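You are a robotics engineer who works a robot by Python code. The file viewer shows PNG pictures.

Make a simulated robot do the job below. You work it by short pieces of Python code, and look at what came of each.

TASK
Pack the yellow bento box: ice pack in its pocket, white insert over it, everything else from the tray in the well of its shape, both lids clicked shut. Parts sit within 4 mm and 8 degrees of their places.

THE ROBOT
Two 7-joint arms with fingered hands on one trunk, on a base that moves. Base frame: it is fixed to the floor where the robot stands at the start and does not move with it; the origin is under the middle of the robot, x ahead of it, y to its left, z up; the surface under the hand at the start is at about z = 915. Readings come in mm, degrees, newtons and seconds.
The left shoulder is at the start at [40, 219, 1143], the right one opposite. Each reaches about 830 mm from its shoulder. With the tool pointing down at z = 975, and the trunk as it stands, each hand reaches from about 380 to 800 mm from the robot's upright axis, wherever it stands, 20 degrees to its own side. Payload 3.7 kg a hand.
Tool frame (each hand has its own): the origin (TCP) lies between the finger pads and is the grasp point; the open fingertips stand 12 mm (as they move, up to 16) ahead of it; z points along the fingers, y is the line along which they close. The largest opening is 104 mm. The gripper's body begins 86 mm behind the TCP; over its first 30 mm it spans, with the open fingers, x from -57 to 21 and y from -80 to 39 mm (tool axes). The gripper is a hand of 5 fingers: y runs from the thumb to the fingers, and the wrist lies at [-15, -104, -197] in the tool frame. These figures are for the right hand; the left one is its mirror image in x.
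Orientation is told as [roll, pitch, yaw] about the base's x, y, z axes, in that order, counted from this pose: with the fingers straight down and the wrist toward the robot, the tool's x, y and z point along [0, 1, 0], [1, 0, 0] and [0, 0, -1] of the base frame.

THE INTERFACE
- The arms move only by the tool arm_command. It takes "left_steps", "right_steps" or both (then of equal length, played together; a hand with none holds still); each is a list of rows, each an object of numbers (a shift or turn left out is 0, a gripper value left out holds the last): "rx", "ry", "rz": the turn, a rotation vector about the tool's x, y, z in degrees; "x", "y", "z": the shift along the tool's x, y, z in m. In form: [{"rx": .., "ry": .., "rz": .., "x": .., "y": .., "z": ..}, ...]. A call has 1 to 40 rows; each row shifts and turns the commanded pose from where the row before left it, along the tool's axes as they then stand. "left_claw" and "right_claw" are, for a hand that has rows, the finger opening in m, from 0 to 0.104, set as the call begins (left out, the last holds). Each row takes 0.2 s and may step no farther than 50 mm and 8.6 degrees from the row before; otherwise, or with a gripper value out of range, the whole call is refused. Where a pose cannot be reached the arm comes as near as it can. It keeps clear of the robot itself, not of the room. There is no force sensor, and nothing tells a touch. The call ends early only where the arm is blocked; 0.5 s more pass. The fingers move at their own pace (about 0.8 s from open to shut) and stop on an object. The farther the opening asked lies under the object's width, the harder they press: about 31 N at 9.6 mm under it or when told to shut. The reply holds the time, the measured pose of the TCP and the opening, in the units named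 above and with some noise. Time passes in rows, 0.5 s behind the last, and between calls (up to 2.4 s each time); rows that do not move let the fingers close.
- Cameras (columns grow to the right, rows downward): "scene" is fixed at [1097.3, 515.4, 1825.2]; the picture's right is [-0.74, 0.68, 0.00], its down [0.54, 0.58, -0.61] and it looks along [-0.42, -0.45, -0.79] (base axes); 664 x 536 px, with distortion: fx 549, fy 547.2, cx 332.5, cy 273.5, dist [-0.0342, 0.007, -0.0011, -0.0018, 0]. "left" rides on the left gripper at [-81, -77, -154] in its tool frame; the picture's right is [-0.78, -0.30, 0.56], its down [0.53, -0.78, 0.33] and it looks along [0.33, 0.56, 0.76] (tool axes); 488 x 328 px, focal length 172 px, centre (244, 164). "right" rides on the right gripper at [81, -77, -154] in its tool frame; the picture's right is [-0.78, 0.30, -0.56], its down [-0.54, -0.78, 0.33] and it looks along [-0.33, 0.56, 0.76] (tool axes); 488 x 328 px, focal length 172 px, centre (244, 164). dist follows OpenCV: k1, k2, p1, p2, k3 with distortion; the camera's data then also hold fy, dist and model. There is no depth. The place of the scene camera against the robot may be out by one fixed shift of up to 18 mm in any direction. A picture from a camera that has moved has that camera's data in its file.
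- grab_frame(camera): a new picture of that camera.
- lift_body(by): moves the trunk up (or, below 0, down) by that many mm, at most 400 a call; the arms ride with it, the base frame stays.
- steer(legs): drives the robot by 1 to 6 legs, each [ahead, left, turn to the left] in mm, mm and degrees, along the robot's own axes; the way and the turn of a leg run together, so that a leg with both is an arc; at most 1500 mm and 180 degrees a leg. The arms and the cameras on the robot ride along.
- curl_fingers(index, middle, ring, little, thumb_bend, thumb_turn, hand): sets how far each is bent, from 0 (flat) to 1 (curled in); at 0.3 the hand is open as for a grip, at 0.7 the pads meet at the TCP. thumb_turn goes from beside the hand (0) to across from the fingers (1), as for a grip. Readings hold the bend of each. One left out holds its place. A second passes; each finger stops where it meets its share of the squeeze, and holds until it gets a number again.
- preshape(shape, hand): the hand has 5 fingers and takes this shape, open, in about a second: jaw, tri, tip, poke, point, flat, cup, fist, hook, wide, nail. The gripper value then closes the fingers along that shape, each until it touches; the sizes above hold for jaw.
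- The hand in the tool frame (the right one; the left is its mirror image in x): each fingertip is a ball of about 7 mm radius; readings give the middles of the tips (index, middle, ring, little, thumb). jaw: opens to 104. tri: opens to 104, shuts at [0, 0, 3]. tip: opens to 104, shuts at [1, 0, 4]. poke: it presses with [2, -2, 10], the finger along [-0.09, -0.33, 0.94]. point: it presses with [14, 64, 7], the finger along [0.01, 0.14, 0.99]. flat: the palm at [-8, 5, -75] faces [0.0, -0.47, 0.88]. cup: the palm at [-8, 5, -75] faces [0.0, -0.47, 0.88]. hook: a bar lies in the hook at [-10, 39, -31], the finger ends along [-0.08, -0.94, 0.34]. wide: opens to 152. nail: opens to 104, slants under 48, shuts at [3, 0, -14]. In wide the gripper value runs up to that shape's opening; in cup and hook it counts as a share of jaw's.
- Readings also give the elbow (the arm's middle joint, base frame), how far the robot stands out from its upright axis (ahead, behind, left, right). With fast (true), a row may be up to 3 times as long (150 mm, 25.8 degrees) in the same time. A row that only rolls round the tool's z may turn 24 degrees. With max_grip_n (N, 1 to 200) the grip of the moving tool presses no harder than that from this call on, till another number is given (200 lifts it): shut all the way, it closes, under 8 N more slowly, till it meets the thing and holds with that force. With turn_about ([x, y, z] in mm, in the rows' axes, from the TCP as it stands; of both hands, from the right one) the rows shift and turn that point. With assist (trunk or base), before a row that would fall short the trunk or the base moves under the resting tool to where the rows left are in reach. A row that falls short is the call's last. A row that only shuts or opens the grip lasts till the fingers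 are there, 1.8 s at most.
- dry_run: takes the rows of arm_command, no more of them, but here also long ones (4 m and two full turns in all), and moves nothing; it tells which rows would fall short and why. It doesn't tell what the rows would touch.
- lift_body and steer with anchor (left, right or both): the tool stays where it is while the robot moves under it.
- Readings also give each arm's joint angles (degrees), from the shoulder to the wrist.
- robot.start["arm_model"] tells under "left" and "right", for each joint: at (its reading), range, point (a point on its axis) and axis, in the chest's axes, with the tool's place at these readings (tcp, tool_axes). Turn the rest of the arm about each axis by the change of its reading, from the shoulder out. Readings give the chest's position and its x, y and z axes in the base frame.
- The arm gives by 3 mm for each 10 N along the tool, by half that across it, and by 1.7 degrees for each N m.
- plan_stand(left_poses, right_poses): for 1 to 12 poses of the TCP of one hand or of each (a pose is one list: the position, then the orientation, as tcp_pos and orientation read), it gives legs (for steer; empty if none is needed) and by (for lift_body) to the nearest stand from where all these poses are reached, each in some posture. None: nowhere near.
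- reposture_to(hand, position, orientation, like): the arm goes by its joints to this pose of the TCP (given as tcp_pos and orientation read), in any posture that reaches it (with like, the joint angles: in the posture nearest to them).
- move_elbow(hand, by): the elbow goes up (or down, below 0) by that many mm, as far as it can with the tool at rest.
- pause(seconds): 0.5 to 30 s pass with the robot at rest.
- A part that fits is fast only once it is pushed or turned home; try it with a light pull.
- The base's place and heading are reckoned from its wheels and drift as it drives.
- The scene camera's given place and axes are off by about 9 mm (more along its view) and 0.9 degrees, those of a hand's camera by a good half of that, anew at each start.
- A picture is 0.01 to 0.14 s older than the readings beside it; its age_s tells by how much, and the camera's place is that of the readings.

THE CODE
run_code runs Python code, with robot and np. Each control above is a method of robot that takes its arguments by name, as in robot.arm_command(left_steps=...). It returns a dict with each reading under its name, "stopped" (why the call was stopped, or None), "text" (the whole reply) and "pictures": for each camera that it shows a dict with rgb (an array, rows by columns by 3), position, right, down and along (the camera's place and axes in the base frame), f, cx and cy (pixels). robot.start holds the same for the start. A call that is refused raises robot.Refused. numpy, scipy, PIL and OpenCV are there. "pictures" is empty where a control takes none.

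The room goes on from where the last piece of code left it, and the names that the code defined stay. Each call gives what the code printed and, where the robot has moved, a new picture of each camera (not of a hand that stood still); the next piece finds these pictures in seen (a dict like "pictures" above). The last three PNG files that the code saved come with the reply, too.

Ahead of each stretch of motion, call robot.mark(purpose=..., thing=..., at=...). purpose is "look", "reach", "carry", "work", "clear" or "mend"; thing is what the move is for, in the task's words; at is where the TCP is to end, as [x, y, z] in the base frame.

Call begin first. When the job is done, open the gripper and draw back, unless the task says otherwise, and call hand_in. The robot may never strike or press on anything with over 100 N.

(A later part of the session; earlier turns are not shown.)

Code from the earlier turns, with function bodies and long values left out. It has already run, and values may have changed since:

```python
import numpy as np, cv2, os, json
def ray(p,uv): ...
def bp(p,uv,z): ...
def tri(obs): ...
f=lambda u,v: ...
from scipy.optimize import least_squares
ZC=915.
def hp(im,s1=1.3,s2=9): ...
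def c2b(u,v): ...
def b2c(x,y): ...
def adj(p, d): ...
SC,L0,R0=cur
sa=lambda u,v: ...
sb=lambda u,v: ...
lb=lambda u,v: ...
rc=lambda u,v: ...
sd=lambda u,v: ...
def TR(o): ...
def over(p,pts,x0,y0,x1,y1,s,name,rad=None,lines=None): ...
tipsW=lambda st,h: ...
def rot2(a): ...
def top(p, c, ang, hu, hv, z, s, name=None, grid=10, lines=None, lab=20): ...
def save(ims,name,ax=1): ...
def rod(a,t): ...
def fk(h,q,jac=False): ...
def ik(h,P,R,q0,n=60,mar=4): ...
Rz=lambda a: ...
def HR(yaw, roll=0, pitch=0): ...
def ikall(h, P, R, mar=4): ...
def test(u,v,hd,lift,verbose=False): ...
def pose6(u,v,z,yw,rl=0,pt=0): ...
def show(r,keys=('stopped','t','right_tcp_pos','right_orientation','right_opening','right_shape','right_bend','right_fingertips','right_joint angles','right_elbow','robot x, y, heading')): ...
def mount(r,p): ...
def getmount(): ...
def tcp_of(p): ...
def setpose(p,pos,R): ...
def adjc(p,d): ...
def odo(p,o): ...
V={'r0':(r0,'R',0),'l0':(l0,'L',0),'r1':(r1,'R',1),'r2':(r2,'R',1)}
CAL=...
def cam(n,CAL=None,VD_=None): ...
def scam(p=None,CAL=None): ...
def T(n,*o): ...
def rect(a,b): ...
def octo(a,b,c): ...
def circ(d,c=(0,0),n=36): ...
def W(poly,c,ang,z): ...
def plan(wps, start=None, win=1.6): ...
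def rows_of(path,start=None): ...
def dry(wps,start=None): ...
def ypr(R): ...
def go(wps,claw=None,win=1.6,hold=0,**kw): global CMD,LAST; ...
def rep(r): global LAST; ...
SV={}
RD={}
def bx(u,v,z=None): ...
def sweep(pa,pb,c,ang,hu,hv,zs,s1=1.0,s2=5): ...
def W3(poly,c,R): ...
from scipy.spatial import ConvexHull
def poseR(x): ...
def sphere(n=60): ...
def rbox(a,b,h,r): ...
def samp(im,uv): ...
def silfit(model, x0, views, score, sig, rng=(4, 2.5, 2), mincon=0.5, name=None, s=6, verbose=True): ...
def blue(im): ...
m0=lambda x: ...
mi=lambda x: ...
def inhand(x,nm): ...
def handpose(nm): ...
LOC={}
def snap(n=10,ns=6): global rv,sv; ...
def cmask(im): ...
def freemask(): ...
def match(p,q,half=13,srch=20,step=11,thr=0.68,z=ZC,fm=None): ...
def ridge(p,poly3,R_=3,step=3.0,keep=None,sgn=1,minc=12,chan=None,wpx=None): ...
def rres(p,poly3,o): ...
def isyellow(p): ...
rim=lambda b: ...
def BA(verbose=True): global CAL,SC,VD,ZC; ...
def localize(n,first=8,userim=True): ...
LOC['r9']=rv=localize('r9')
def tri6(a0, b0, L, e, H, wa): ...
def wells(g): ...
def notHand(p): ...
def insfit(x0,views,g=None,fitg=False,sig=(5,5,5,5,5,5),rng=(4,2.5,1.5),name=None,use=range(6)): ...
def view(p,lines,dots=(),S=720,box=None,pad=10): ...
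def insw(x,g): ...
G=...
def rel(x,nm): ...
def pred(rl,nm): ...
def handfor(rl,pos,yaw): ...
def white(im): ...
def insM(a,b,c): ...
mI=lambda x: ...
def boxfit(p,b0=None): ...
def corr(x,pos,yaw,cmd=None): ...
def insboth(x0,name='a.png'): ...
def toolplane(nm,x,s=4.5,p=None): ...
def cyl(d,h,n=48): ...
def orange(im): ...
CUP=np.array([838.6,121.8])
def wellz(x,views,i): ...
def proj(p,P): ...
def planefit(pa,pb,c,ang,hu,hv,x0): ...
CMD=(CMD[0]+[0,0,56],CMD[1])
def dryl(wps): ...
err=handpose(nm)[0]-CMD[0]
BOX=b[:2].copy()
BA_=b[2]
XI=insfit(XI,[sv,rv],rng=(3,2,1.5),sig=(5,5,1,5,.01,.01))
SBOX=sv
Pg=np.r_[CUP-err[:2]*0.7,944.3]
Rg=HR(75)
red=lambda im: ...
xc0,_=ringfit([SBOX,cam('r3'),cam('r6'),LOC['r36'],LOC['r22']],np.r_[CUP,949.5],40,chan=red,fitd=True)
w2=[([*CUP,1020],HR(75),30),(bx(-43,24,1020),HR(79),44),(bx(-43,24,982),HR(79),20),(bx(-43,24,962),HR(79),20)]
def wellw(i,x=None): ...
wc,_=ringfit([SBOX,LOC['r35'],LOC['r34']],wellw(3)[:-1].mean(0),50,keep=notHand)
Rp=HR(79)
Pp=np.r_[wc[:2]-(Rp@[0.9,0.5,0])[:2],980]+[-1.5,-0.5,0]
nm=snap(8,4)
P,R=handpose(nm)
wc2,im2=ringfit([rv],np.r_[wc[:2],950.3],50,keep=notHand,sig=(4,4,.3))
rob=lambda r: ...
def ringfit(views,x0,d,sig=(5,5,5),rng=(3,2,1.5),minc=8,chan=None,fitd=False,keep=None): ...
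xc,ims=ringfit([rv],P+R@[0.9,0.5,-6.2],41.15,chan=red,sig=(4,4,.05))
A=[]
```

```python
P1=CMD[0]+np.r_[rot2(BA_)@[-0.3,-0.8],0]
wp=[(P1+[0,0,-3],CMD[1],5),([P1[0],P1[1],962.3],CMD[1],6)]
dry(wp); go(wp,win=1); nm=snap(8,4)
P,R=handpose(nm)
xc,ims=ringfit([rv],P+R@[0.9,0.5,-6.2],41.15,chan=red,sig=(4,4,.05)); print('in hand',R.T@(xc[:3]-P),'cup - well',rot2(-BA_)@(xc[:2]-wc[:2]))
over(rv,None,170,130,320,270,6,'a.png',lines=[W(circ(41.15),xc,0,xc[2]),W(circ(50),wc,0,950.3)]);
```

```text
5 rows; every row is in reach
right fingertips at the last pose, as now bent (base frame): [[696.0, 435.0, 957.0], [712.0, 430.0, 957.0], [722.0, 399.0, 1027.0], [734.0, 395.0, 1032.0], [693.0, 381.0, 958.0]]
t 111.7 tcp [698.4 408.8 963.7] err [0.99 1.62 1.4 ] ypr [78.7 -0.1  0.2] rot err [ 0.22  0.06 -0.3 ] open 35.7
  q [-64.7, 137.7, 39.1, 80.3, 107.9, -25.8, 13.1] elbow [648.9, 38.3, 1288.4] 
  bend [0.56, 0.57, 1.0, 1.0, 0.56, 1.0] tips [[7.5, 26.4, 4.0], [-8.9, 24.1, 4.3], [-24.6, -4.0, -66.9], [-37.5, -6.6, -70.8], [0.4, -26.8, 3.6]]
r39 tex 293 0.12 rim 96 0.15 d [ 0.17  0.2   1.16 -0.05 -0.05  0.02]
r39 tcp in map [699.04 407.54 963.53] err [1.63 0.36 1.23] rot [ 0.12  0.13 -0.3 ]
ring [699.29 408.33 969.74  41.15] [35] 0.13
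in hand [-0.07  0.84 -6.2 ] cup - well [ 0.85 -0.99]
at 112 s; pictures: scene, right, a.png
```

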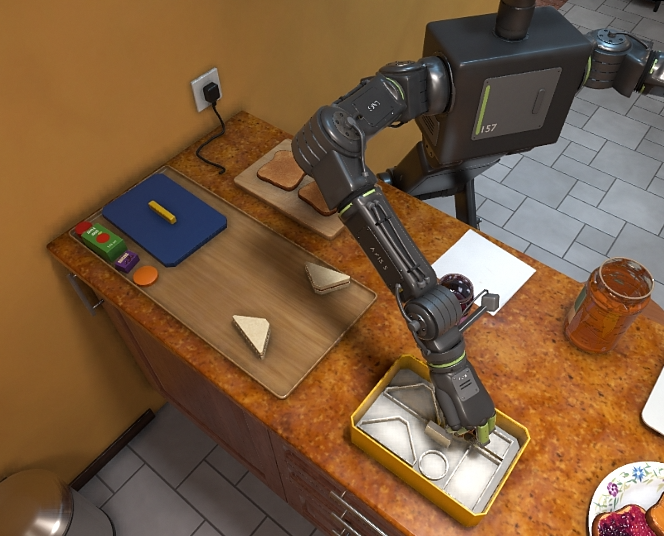

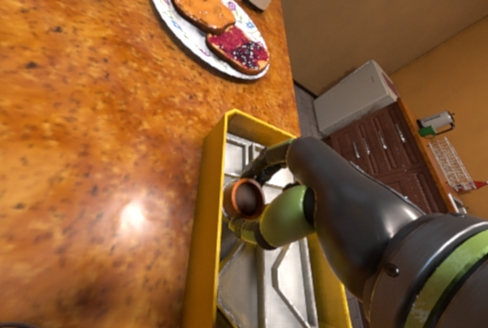

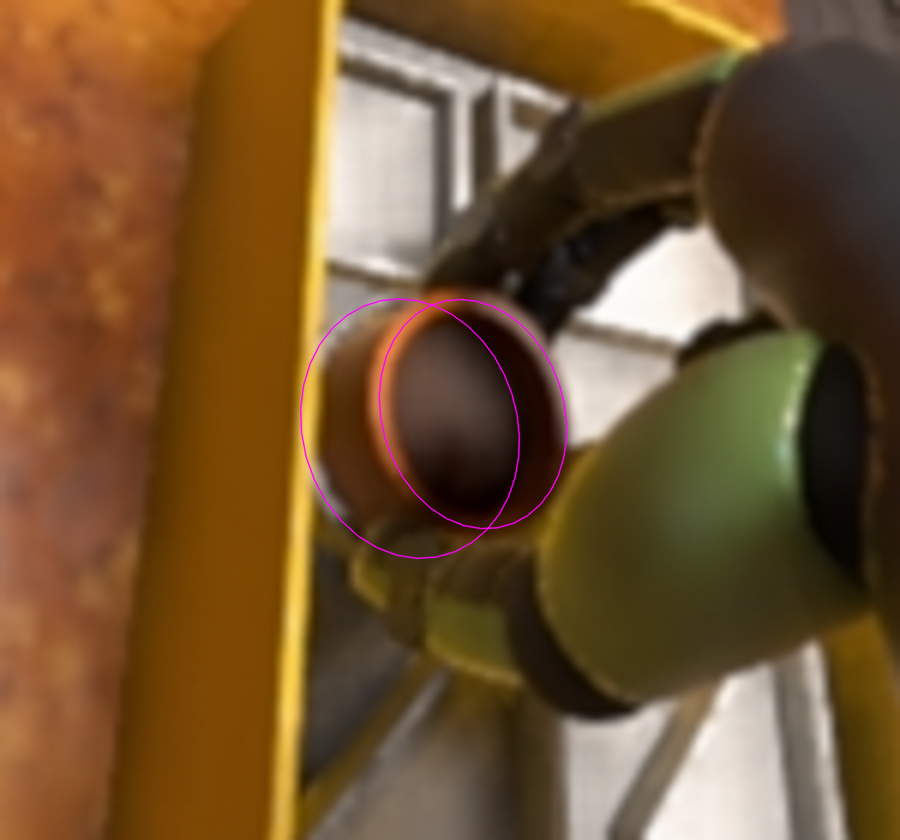

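```python
def silfit(model,x0,views,score,sig,rng=(4,2.5,2),mincon=0.5,name=None,verbose=True,S_=700):
    x=np.array(x0,float); x0=np.array(x0,float); SCs=[score(v[0]['rgb'].astype(np.float32)).astype(np.float32) for v in views]
    for R_ in rng:
        obs=[]
        for (p,keep,wt),S in zip(views,SCs):
            uv=proj(p,model(x)); hv=ConvexHull(uv).vertices; o=[]
            A=uv[hv]; B=np.roll(A,-1,0); Ls=np.linalg.norm(B-A,axis=1); cs=np.r_[0,np.cumsum(Ls)]
            for d in np.arange(0,cs[-1],1.0):
                k=np.searchsorted(cs,d,'right')-1; t=(d-cs[k])/Ls[k]; q=A[k]+(B[k]-A[k])*t; e=(B[k]-A[k])/Ls[k]; n=np.array([e[1],-e[0]])
                if not(4<q[0]<S.shape[1]-5 and 4<q[1]<S.shape[0]-5): continue
                if keep is not None and not keep(q): continue
                ts=np.arange(-R_-1,R_+1.01,.25); pr=samp(S,q+ts[:,None]*n); gr=pr[:-8]-pr[8:]; j=gr.argmax()
                if j in(0,len(gr)-1) or gr[j]<mincon*0.6 or pr[min(j+12,len(pr)-1)]>0.4 or pr[max(j-4,0)]<0.6: continue
                w=np.clip(gr-0.6*gr[j],0,None)*(abs(np.arange(len(gr))-j)<8); tt=(w*ts[4:-4]).sum()/w.sum()
                o.append([hv[k],hv[(k+1)%len(hv)],t,*n,*(q+tt*n)])
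            obs.append(np.array(o).reshape(-1,7))
        def res(x):
            M=model(x); r=[]
            for (p,keep,wt),o in zip(views,obs):
                if not len(o): continue
                uv=proj(p,M); q=uv[o[:,0].astype(int)]*(1-o[:,2:3])+uv[o[:,1].astype(int)]*o[:,2:3]
                r.append(rob(((q-o[:,5:7])*o[:,3:5]).sum(1)/0.5)*wt)
            return np.concatenate(r+[(x-x0)/np.array(sig)])
        so=least_squares(res,x); x=so.x
    if verbose: print('fit',x,'n',[len(o) for o in obs],'med',np.median(np.abs(so.fun)).round(2))
    global FIMS; FIMS=[]
    for (p,keep,wt),o in zip(views,obs):
        M=model(x); hv=ConvexHull(proj(p,M)).vertices; FIMS.append(view(p,[M[np.r_[hv,hv[0]]]],[o[:,5:7]],S=S_,pad=12))
    if name: save(FIMS[:3],name)
    return x
def green(im): s=im.sum(2)+12; return np.clip(((im[...,1]-im[...,0])/s+0.07)/0.18,0,1)
def purple(im): s=im.sum(2)+12; return np.clip(((im[...,2]-im[...,1])/s+0.08)/0.2,0,1)*np.clip(((im[...,0]-im[...,1])/s+0.03)/0.05,0,1)
def redS(im): r=im[...,0]+4; return np.clip((0.58-im[...,1]/r)/0.28,0,1)
def boxM(a,b,h): return rbox(a,b,h,0.8)+[0,0,h/2]
ZT=918.5
S=dict(SBOX); S['rgb']=np.mean([SV[k]['rgb'].astype(float) for k in ('r22','r36','r37','r38','r39','r35','r34')],0).astype(np.uint8); SFAR=S
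A=[]
xJ=silfit(lambda x:boxM(*x[6:9])@poseR(x).T+x[:3],[931,-372,ZT,11,0,0,45,85,34.5],[(S,None,1)],green,[5,5,.01,5,.01,.01,3,3,3],S_=480); A+=FIMS
xR=silfit(lambda x:boxM(*x[6:9])@poseR(x).T+x[:3],[924,-301,ZT,18,0,0,42,27,19],[(S,None,1)],purple,[5,5,.01,5,.01,.01,3,3,3],S_=480); A+=FIMS
xC=silfit(lambda x:cyl(x[3],x[4])+x[:3],[944,-441,ZT,37,20],[(S,None,1)],redS,[5,5,.01,3,3],S_=480); A+=FIMS
save(A,'a.png')
xL=silfit(lambda x:cyl(x[3],x[4])+x[:3],[912,-242,ZT,49,10],[(S,None,1),(LOC['r30'],None,1),(cam('r0'),None,1)],orange,[5,5,.01,3,3],S_=480,name='b.png')
print('wall',bp(SC,[(243,111),(48,244),sd(100,335)],ZC))
print(bp(SC,[sd(415,252),sd(695,435),sd(518,580),sd(232,390)],953))
top(S,(925,-370),9.4,60,150,940,5,'c.png');
```

```text
fit [ 930.47 -375.48  918.5    12.22   -0.      0.     44.75   81.1    34.68] n [124] med 0.2
fit [ 920.44 -301.12  918.5    21.38    0.      0.     40.94   27.88   20.32] n [59] med 0.26
fit [ 944.4  -445.33  918.5    36.89   21.39] n [34] med 0.48
fit [ 912.37 -245.16  918.5    50.51    6.01] n [62, 39, 1] med 0.2
wall [[ 415.9  -567.38  914.62]
 [1020.76 -478.11  914.62]
 [ 967.85 -485.46  914.62]]
[[ 917.04 -419.54  953.  ]
 [ 900.98 -337.93  953.  ]
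 [ 944.08 -328.44  953.  ]
 [ 961.   -410.76  953.  ]]
at 112 s; pictures: a.png, b.png, c.png
```

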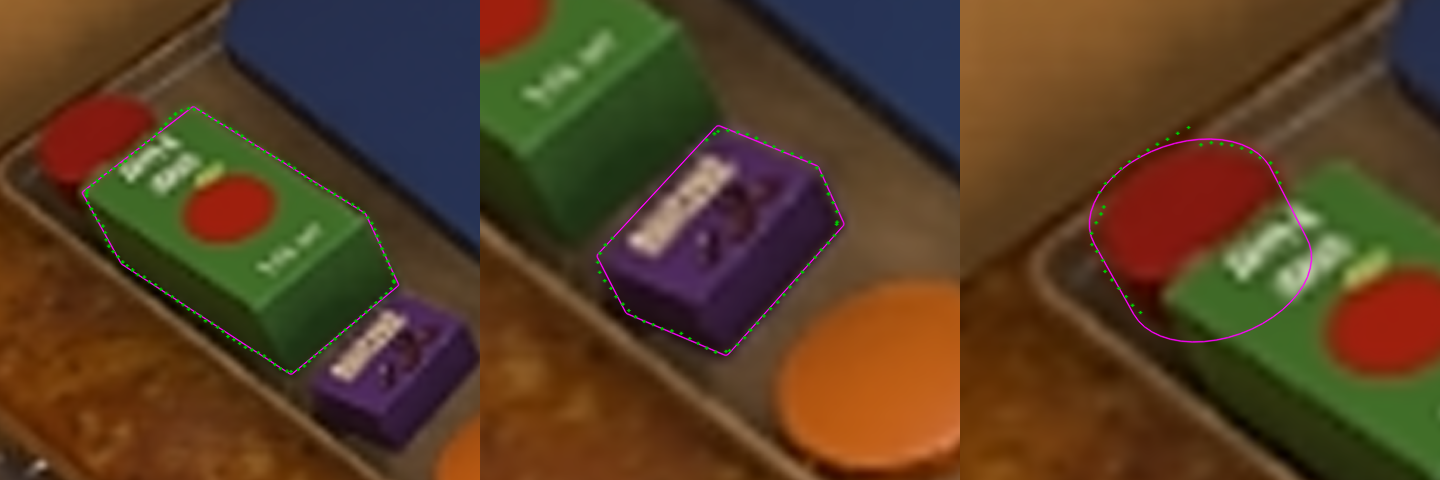

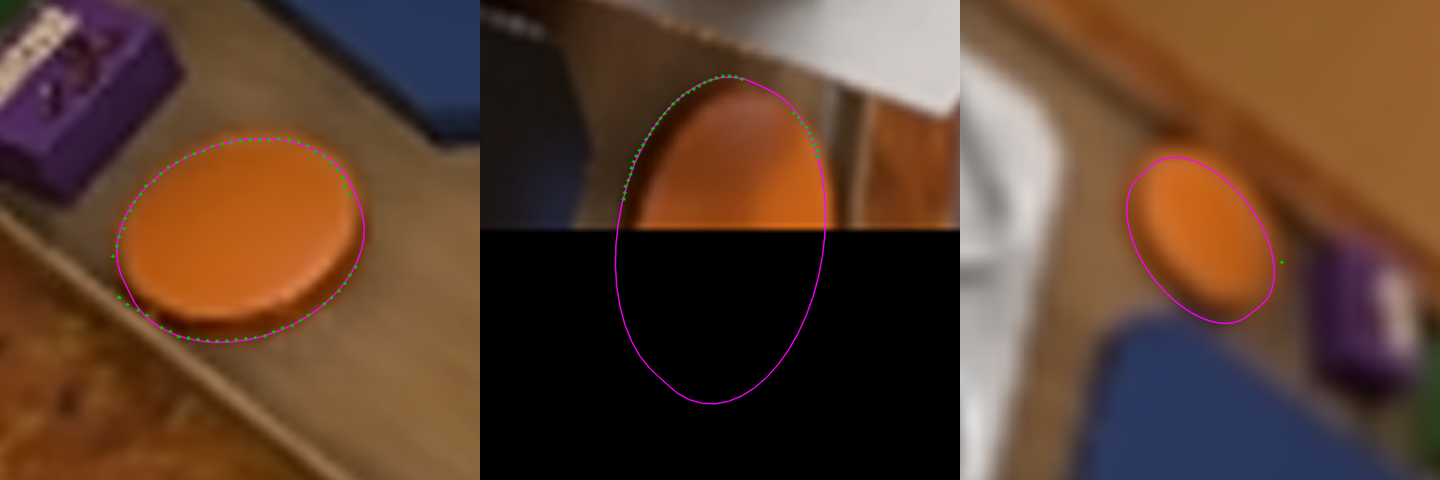

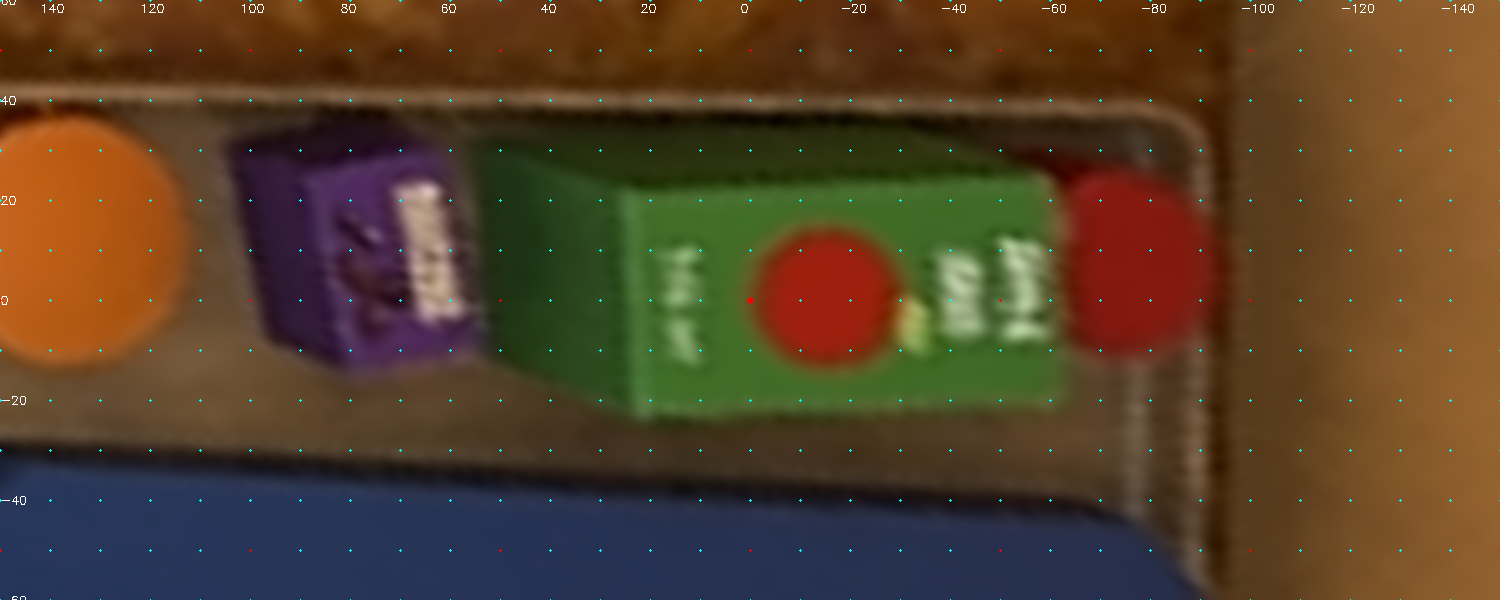

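```python
def onplane(nm,uv,x):
    P,R=tcp_of(V[nm][0]); q=adjc(V[nm][0],CAL['R']); o=R.T@(q['position']-P); d=R.T@ray(q,[uv])[0]; return o+d*(x-o[0])/d[0]
c22=lambda u,v:(120+(u+.5)/4.5-.5,80+(v+.5)/4.5-.5)
c6=lambda u,v:(140+(u+.5)/5-.5,100+(v+.5)/5-.5)
s6=lambda u,v:(240+(u+.5)/7-.5,220+(v+.5)/7-.5)
for x in (14,16,18): print('index pip',onplane('r22',c22(660,298),x+1),'dip',onplane('r22',c22(596,352),x),'mid dip',onplane('r22',c22(658,410),x-17))
P,R=handpose('r6')
for a,b in (((636,236),(340,822)),((570,288),(345,862))):
    X,e=tri([(cam('r6'),c6(*a)),(SV['r6'],s6(*b))]); print(R.T@(X-P),e)
ims=[over(SV[n],tipsW(RD[n],'right'),*bb,9,None,6) for n,bb in (('r2',(240,205,330,295)),('r3',(255,250,345,340)))]
save(ims,'a.png')
save([over(V[n][0],None,225,125,315,215,8,None) for n in ('r2','r22')],'b.png')
```

```text
index pip [ 15.    50.75 -34.56] dip [14.   46.5  -8.98] mid dip [ -3.    34.48 -19.04]
index pip [ 17.    47.15 -38.02] dip [ 16.    43.08 -13.11] mid dip [ -1.    31.98 -22.14]
index pip [ 19.    43.56 -41.48] dip [ 18.    39.65 -17.23] mid dip [  1.    29.49 -25.25]
[ 17.18  48.76 -34.6 ] [array([-2.4, -0.8]), array([-1. , -1.1])]
[14.69 47.22 -9.94] [array([-1.4, -0.4]), array([-0.7, -0.7])]
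Traceback (most recent call last):
  File "code75", line 11, in <module>
    ims=[over(SV[n],tipsW(RD[n],'right'),*bb,9,None,6) for n,bb in (('r2',(240,205,330,295)),('r3',(255,250,345,340)))]
              ~~^^^
KeyError: 'r2'
at 112 s; pictures: none, as the robot has not moved
```

```python
JU=np.array([930.8,-374.2]); JA=11.3
P0=CMD[0].copy()
robot.mark(purpose='clear',thing='sauce cup',at=[P0[0],P0[1],1015])
go([(P0+[0,0,1],CMD[1],3)],claw=54,win=1,hold=1)
Rj=HR(JA); Pj=np.r_[JU,948]-Rj@[1,22,0]
Rq=HR(BA_+90); Pq=bx(24,80.3,968)-Rq@[1,22,0]
w1=[(P0+[0,0,55],CMD[1],30),([830,50,1030],HR(50),47),(Pj+[0,20,75],Rj,47),(Pj+[0,0,50],Rj,25)]
w2=[(Pj,Rj,15),(Pj+[0,0,70],Rj,30),([830,50,1030],HR(55),47),(Pq+[0,0,55],Rq,45),(Pq,Rq,20)]
dry(w1); dryl(w1+w2)
```

```text
t 113.4 tcp [698.9 407.6 962.4] err [ 1.49  0.42 -0.9 ] ypr [79.1  0.   0.2] rot err [ 0.2  -0.04  0.1 ] open 54.1
  q [-64.9, 137.5, 39.3, 80.3, 108.0, -25.8, 12.3] elbow [651.3, 35.6, 1286.3] 
  bend [0.49, 0.5, 0.96, 0.97, 0.48, 1.0] tips [[8.8, 34.9, 3.9], [-8.5, 34.0, 3.3], [-25.1, -6.4, -57.3], [-36.0, -8.8, -61.9], [-0.2, -34.5, 2.8]]
22 rows; every row is in reach
right fingertips at the last pose, as now bent (base frame): [[943.0, -363.0, 992.0], [945.0, -381.0, 993.0], [910.0, -405.0, 1053.0], [910.0, -416.0, 1058.0], [877.0, -386.0, 993.0]]
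every row is in reach
at 113 s; pictures: scene, right
```

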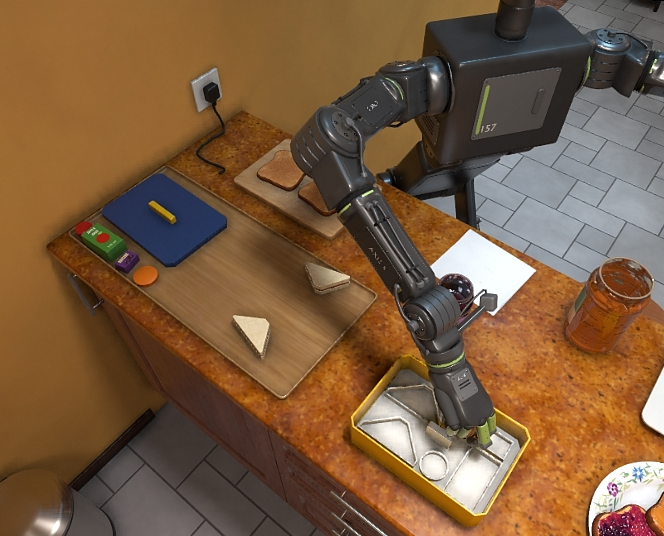

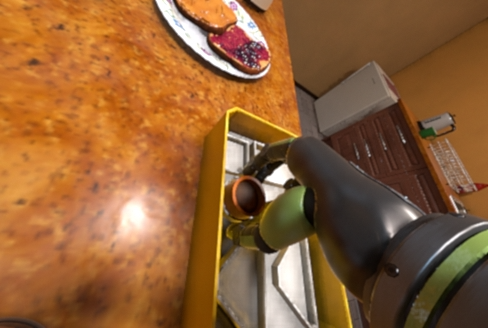

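```python
robot.mark(purpose='reach',thing='juice box',at=list(Pj))
go(w1)
r=robot.preshape(shape='tip',hand='right'); rep(r)
r=robot.curl_fingers(index=0.30,thumb_bend=0.64,hand='right'); rep(r)
nm=snap(8,8)
over(rv,tipsW(LAST,'right'),130,90,330,290,5,'a.png',6);
top(sv,BOX,BA_,95,135,969,4,'b.png',lines=[circ(44,rot2(-BA_)@(wc[:2]-BOX))]);
```

```text
t 119.1 tcp [ 910.5 -379.7  994.8] err [ 1.08 -0.21 -3.2 ] ypr [11.5 -0.2  0.1] rot err [ 0.22 -0.06  0.2 ] open 54.7
  q [-38.5, 59.2, 108.3, 52.1, 47.1, -84.3, -34.8] elbow [569.4, -282.0, 1091.9] 
  bend [0.49, 0.49, 0.95, 0.96, 0.51, 1.0] tips [[8.8, 34.9, 3.9], [-9.3, 34.1, 3.7], [-25.1, -7.6, -56.0], [-36.0, -8.8, -61.9], [-0.2, -34.5, 2.8]]
t 120.0 tcp [ 910.3 -379.4  995.1] err [ 0.88  0.09 -2.9 ] ypr [11.5 -0.2  0.1] rot err [ 0.22 -0.06  0.2 ] open 97.1
  q [-38.5, 59.2, 108.2, 52.3, 47.1, -84.3, -34.7] elbow [571.7, -281.7, 1091.9] 
  bend [0.3, 0.91, 0.95, 0.96, 0.35, 0.98] tips [[-0.4, 58.7, 2.2], [-9.2, -5.1, -43.4], [-25.1, -7.6, -56.0], [-36.0, -8.8, -61.9], [0.3, -58.6, 1.1]]
t 121.4 tcp [ 910.3 -379.4  995.1] err [ 0.88  0.09 -2.9 ] ypr [11.5 -0.2  0.1] rot err [ 0.22 -0.06  0.2 ] open 61.3
  q [-38.5, 59.2, 108.2, 52.3, 47.1, -84.3, -34.7] elbow [571.7, -281.7, 1091.9] 
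  bend [0.33, 0.93, 0.95, 0.96, 0.66, 0.98] tips [[6.1, 54.1, 3.8], [-9.4, -4.1, -47.4], [-25.1, -7.6, -56.0], [-36.0, -8.8, -61.9], [5.2, -22.4, 5.3]]
r40 tex 0  rim 0  d [0. 0. 0. 0. 0. 0.]
r40 tcp in map [ 909.93 -379.34  996.56] err [ 0.5   0.15 -1.44] rot [0.25 0.   0.3 ]
at 121 s; pictures: scene, right, a.png, b.png
```

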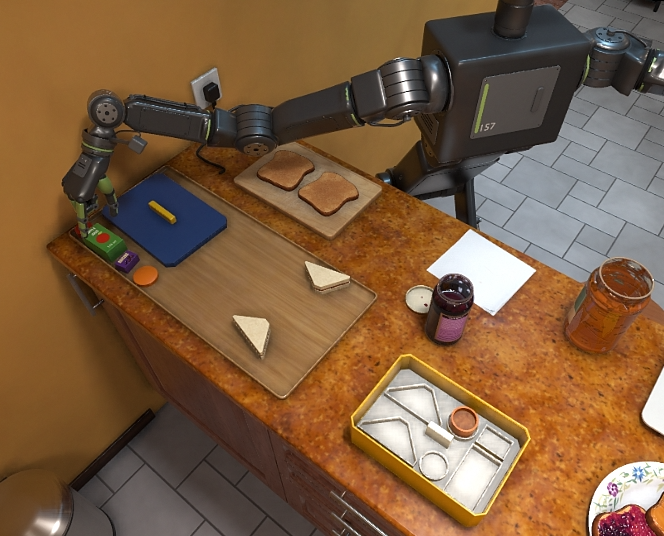

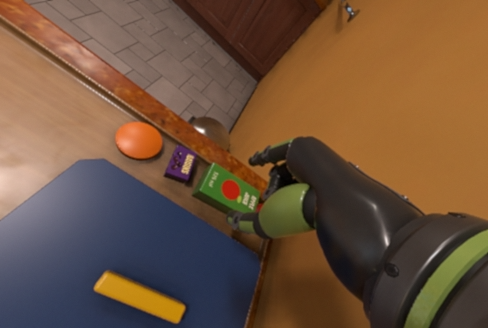

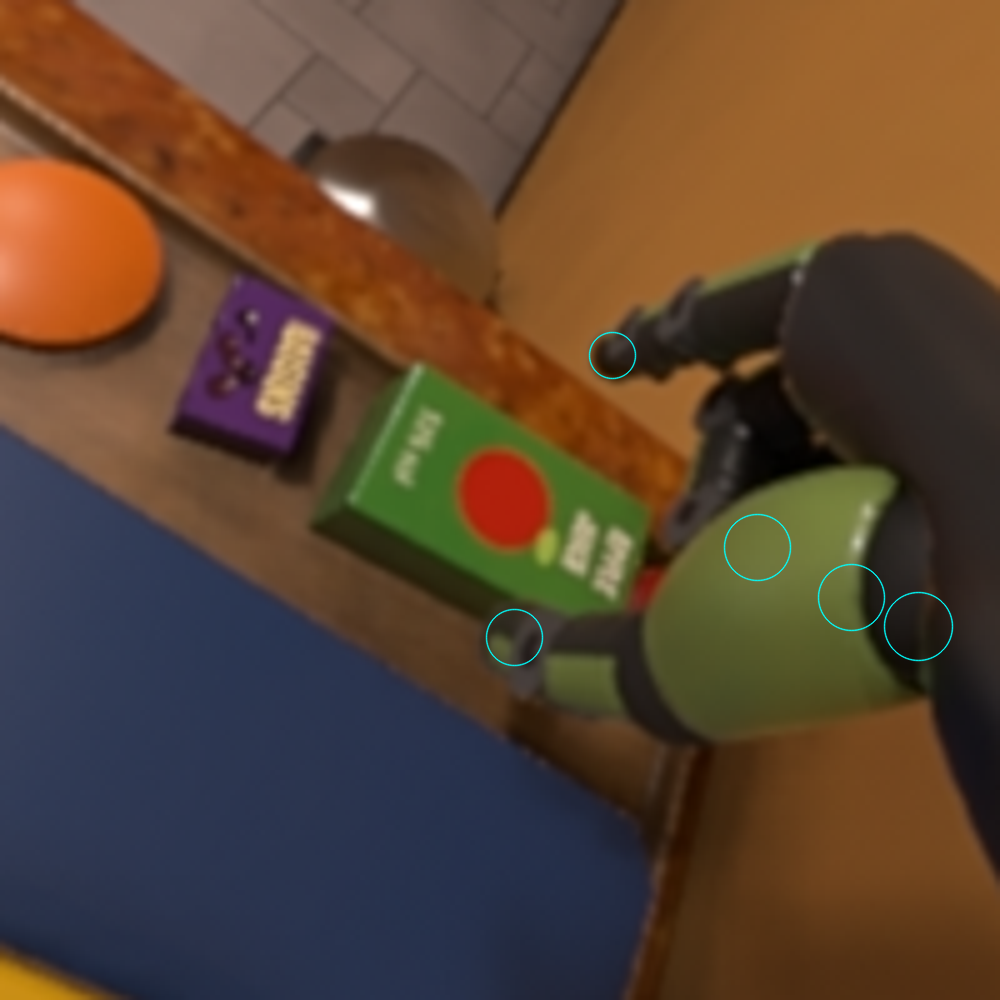

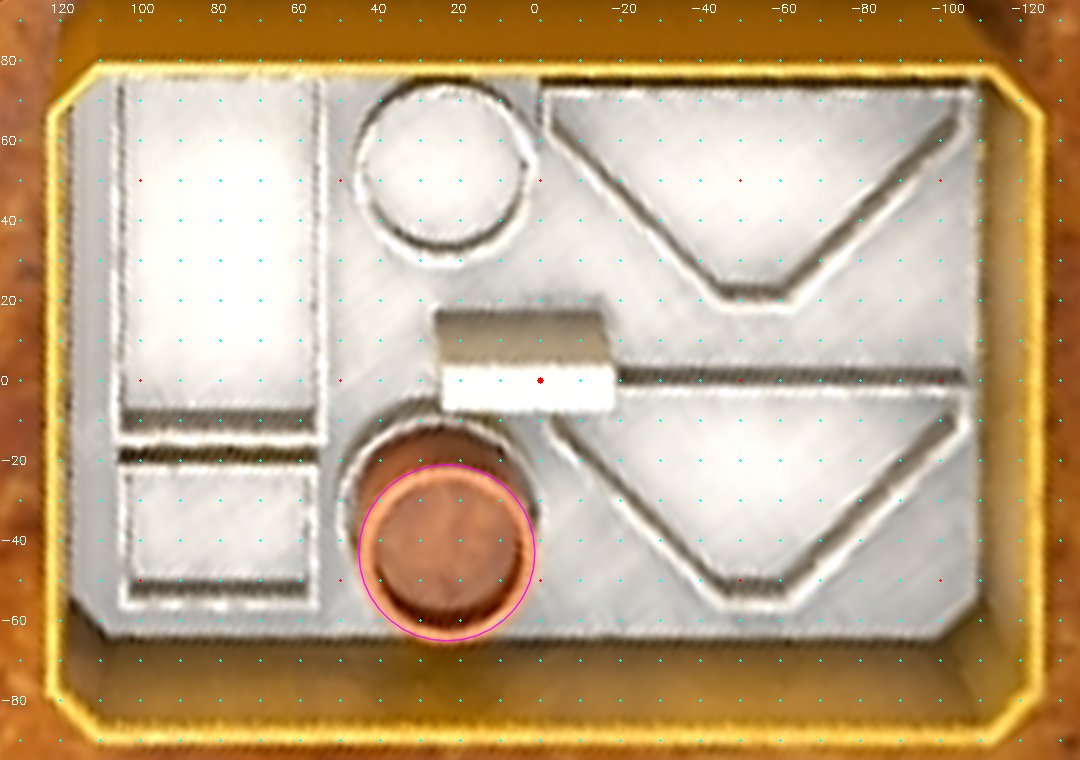

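```python
mJ=lambda x:boxM(45,84,34.5)@poseR(x).T+x[:3]
kJ=lambda q:q[0]<256 and q[1]<214 and not(q[0]>222 and q[1]>207)
def both(model,x0,score,sig,keep,nm,S=None,name=None):
    # the scene view fixes the map place; a free shift of the hand camera takes up the arm's error
    a=silfit(model,x0,[(S or SFAR,None,1)],score,sig,S_=600); f=FIMS
    b=silfit(model,x0,[(LOC[nm],keep,1)],score,sig,S_=600)
    if name: save(f+FIMS,name)
    return a,b
s4=[5,5,.01,5,.01,.01]
a,b=both(mJ,[*JU,ZT,JA,0,0],green,s4,kJ,nm,name='a.png'); bJ=b
mR=lambda x:boxM(41.5,27.5,20)@poseR(x).T+x[:3]
aR,bR=both(mR,xR[:6],purple,s4,None,nm,name='b.png')
aL,bL=both(lambda x:cyl(50,8)+x[:3],[912,-245,ZT],orange,[5,5,.01],None,nm,name='c.png')
P,R=handpose(nm); print('juice in tool',R.T@(bJ[:3]-P))
```

```text
fit [ 930.53 -376.1   918.5    11.66    0.      0.  ] n [125] med 0.31
fit [ 931.5  -376.13  918.5    11.39   -0.     -0.  ] n [86] med 0.14
fit [ 920.37 -301.11  918.5    21.45    0.      0.  ] n [59] med 0.29
fit [ 925.88 -298.61  918.5    22.96    0.      0.  ] n [102] med 0.86
fit [ 912.67 -244.28  918.5 ] n [63] med 0.44
fit [ 913.76 -243.82  918.5 ] n [76] med 0.42
juice in tool [-1.53 21.72 78.07]
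at 121 s; pictures: a.png, b.png, c.png
```

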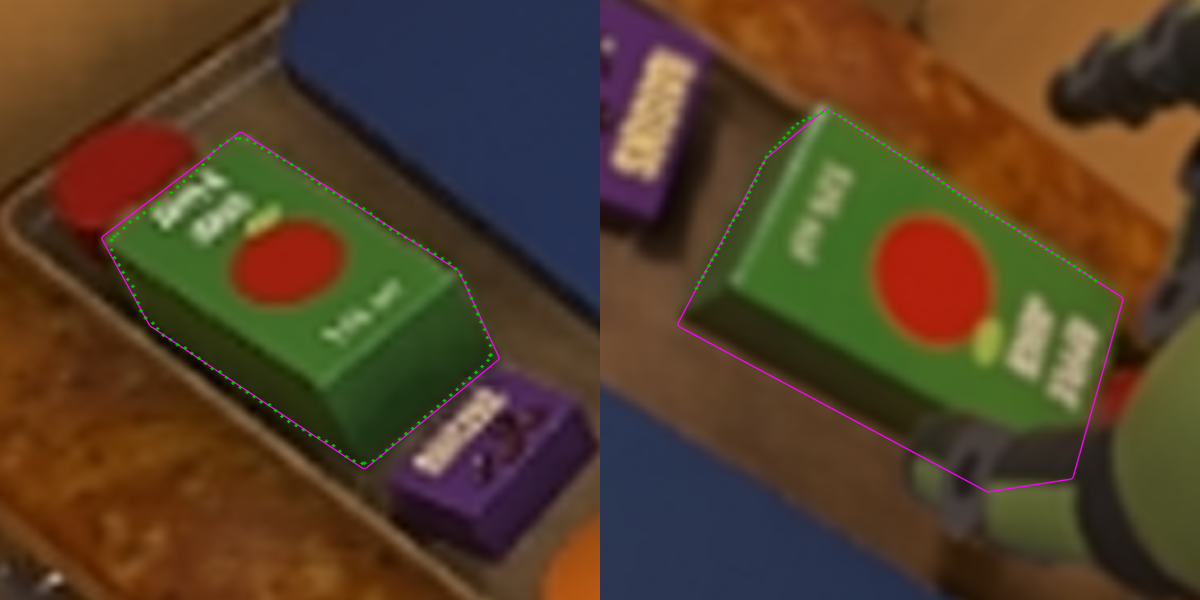

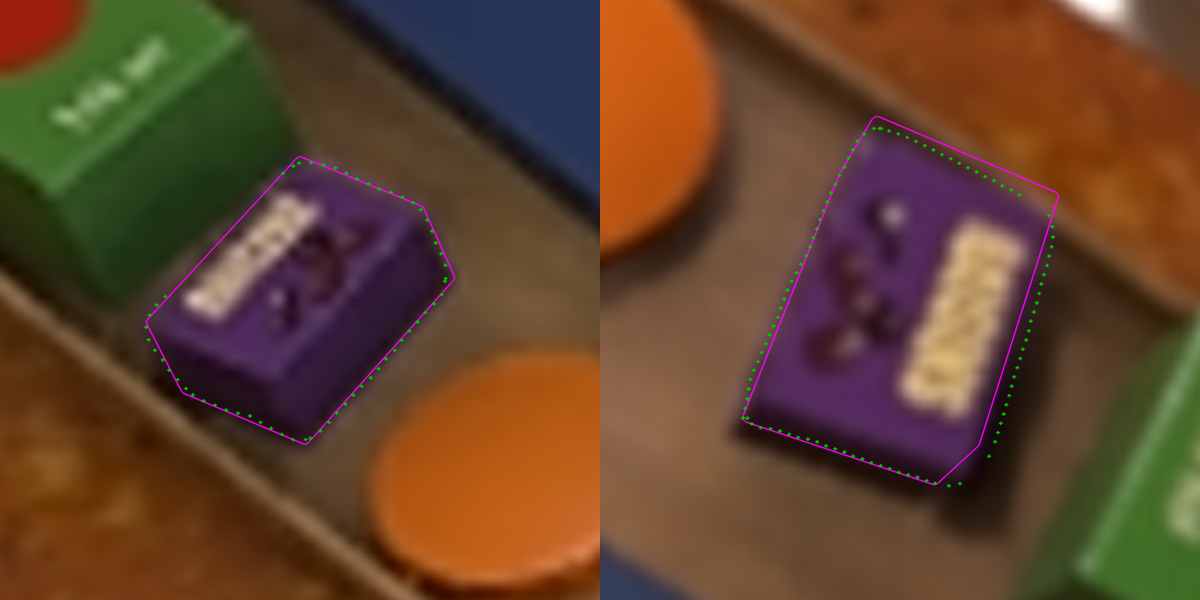

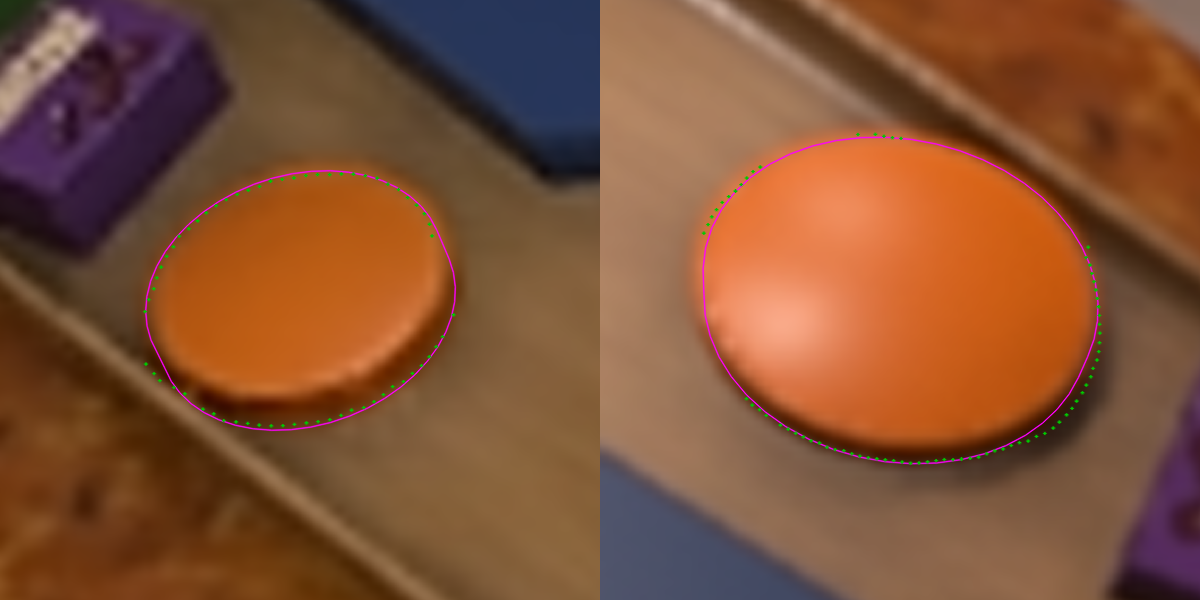

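```python
Pg=CMD[0]+R@[-7.2,1.2,0]; Pg[2]=950.0; Rg=HR(11.2)
go([(Pg+[0,0,20],Rg,18),(Pg,Rg,10)],win=1.2)
r=robot.curl_fingers(index=0.36,thumb_bend=0.9,hand='right'); rep(r); nm=snap(8,4)
mJ=lambda x:boxM(45,83,34.5)@poseR(x).T+x[:3]
kJ=lambda q:q[0]<250 and q[1]<205
b=silfit(mJ,bJ,[(rv,kJ,1)],green,s4,S_=600,name='b.png')
over(rv,tipsW(LAST,'right'),150,110,330,270,6,'a.png',6);
```

```text
t 122.7 tcp [ 912.9 -385.   948.2] err [ 0.85  1.3  -1.8 ] ypr [11.5 -0.2  0.1] rot err [ 0.22 -0.06  0.3 ] open 63.0
  q [-34.9, 57.0, 104.0, 48.4, 47.4, -78.7, -38.4] elbow [564.8, -277.8, 1076.3] 
  bend [0.33, 0.93, 0.95, 0.96, 0.65, 0.98] tips [[5.5, 54.7, 4.2], [-9.4, -4.1, -47.4], [-25.1, -7.6, -56.0], [-36.0, -8.8, -61.9], [4.9, -23.1, 5.0]]
t 124.0 tcp [ 911.1 -385.1  948.7] err [-0.95  1.2  -1.3 ] ypr [11.5 -0.3  0.1] rot err [ 0.31 -0.04  0.3 ] open 44.8
  q [-34.9, 57.0, 104.1, 48.3, 47.4, -78.7, -38.5] elbow [564.8, -277.8, 1076.3] 
  bend [0.27, 0.93, 0.95, 0.96, 0.76, 0.97] tips [[7.1, 62.3, 1.2], [-9.4, -4.1, -47.4], [-25.1, -7.6, -56.0], [-36.0, -8.8, -61.9], [7.2, 1.5, -1.1]]
r41 tex 0  rim 0  d [0. 0. 0. 0. 0. 0.]
r41 tcp in map [ 911.16 -385.12  948.4 ] err [-0.89  1.18 -1.6 ] rot [ 0.21 -0.05  0.47]
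fit [ 939.43 -373.66  918.5    10.14    0.      0.  ] n [66] med 0.32
at 124 s; pictures: scene, right, b.png, a.png
```

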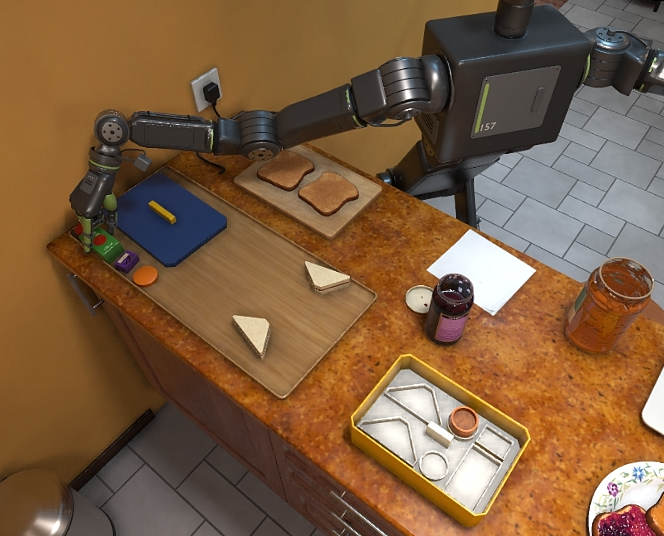

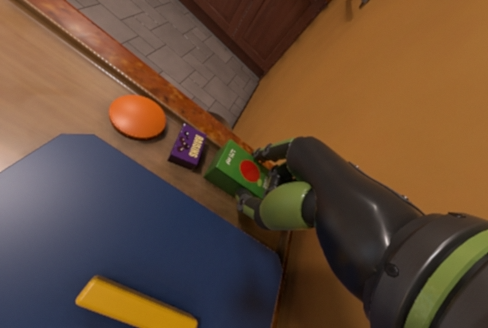

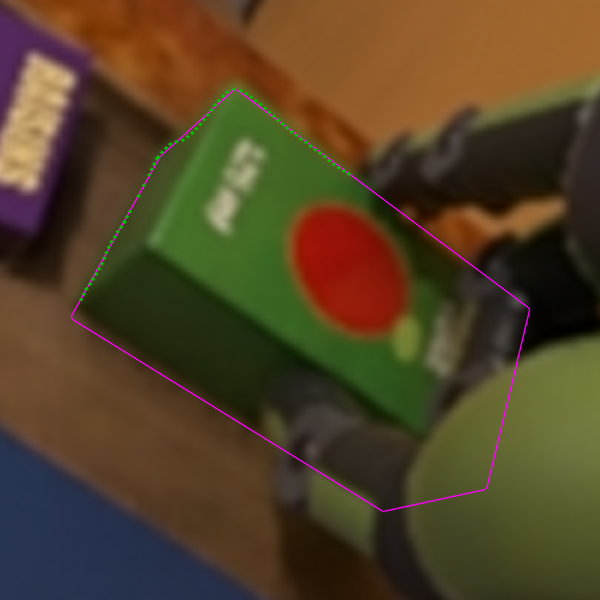

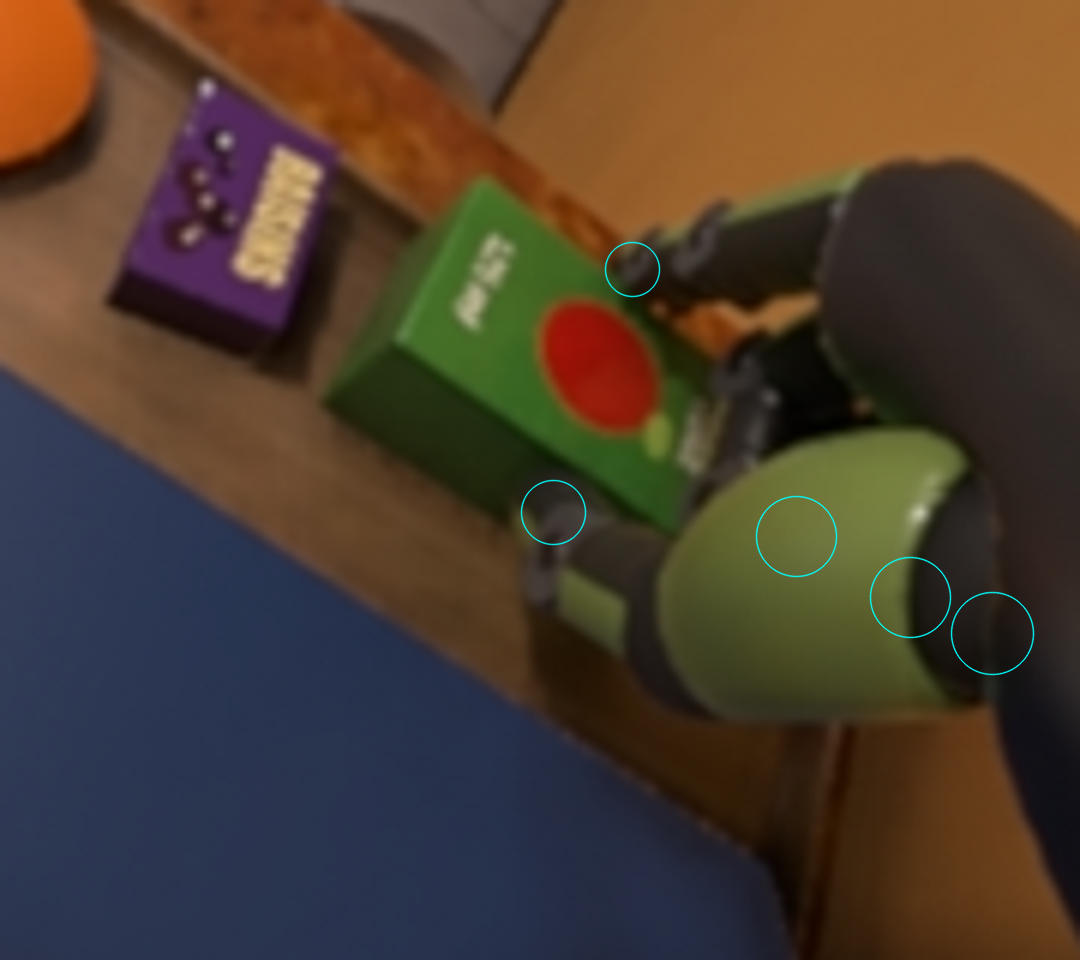

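```python
robot.mark(purpose='mend',thing='juice box',at=list(Pg+[0,0,-2]))
r=robot.curl_fingers(thumb_bend=0.67,hand='right'); rep(r)
Pg=Pg+[0,0,-2]; go([(Pg,Rg,4)],win=1); nm=snap(6,4)
b=silfit(mJ,b+[-6,-1,0,0,0,0],[(rv,kJ,1)],green,s4,rng=(6,4,2.5,2),S_=600,name='b.png'); P,R=handpose(nm); print('juice in tool',R.T@(b[:3]-P))
over(rv,tipsW(LAST,'right'),150,110,330,270,6,'a.png',6);
```

```text
t 125.1 tcp [ 912.8 -385.3  948.8] err [ 0.75  1.   -1.2 ] ypr [11.5 -0.2  0.1] rot err [ 0.22 -0.06  0.3 ] open 58.1
  q [-34.9, 57.0, 104.1, 48.3, 47.4, -78.7, -38.5] elbow [564.8, -277.8, 1076.3] 
  bend [0.28, 0.93, 0.95, 0.96, 0.46, 1.0] tips [[7.1, 62.3, 1.2], [-9.4, -4.1, -47.4], [-25.1, -7.6, -56.0], [-36.6, -7.9, -61.8], [5.7, -11.1, 3.8]]
t 125.8 tcp [ 913.5 -385.9  946.4] err [ 1.45  0.4  -1.6 ] ypr [11.5 -0.3 -0. ] rot err [0.29 0.06 0.3 ] open 57.7
  q [-34.8, 57.3, 104.0, 47.2, 47.5, -78.1, -39.0] elbow [566.0, -276.9, 1076.4] 
  bend [0.28, 0.93, 0.95, 0.96, 0.46, 1.0] tips [[7.1, 62.3, 1.2], [-9.4, -4.1, -47.4], [-25.1, -7.6, -56.0], [-36.6, -7.9, -61.8], [5.7, -11.1, 3.8]]
r42 tex 0  rim 0  d [0. 0. 0. 0. 0. 0.]
r42 tcp in map [ 915.21 -386.83  946.45] err [ 3.17 -0.53 -1.55] rot [0.25 0.01 0.25]
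fit [ 939.95 -374.5   918.5     9.01    0.     -0.  ] n [72] med 0.17
juice in tool [ 7.05 26.68 28.  ]
at 126 s; pictures: scene, right, b.png, a.png
```

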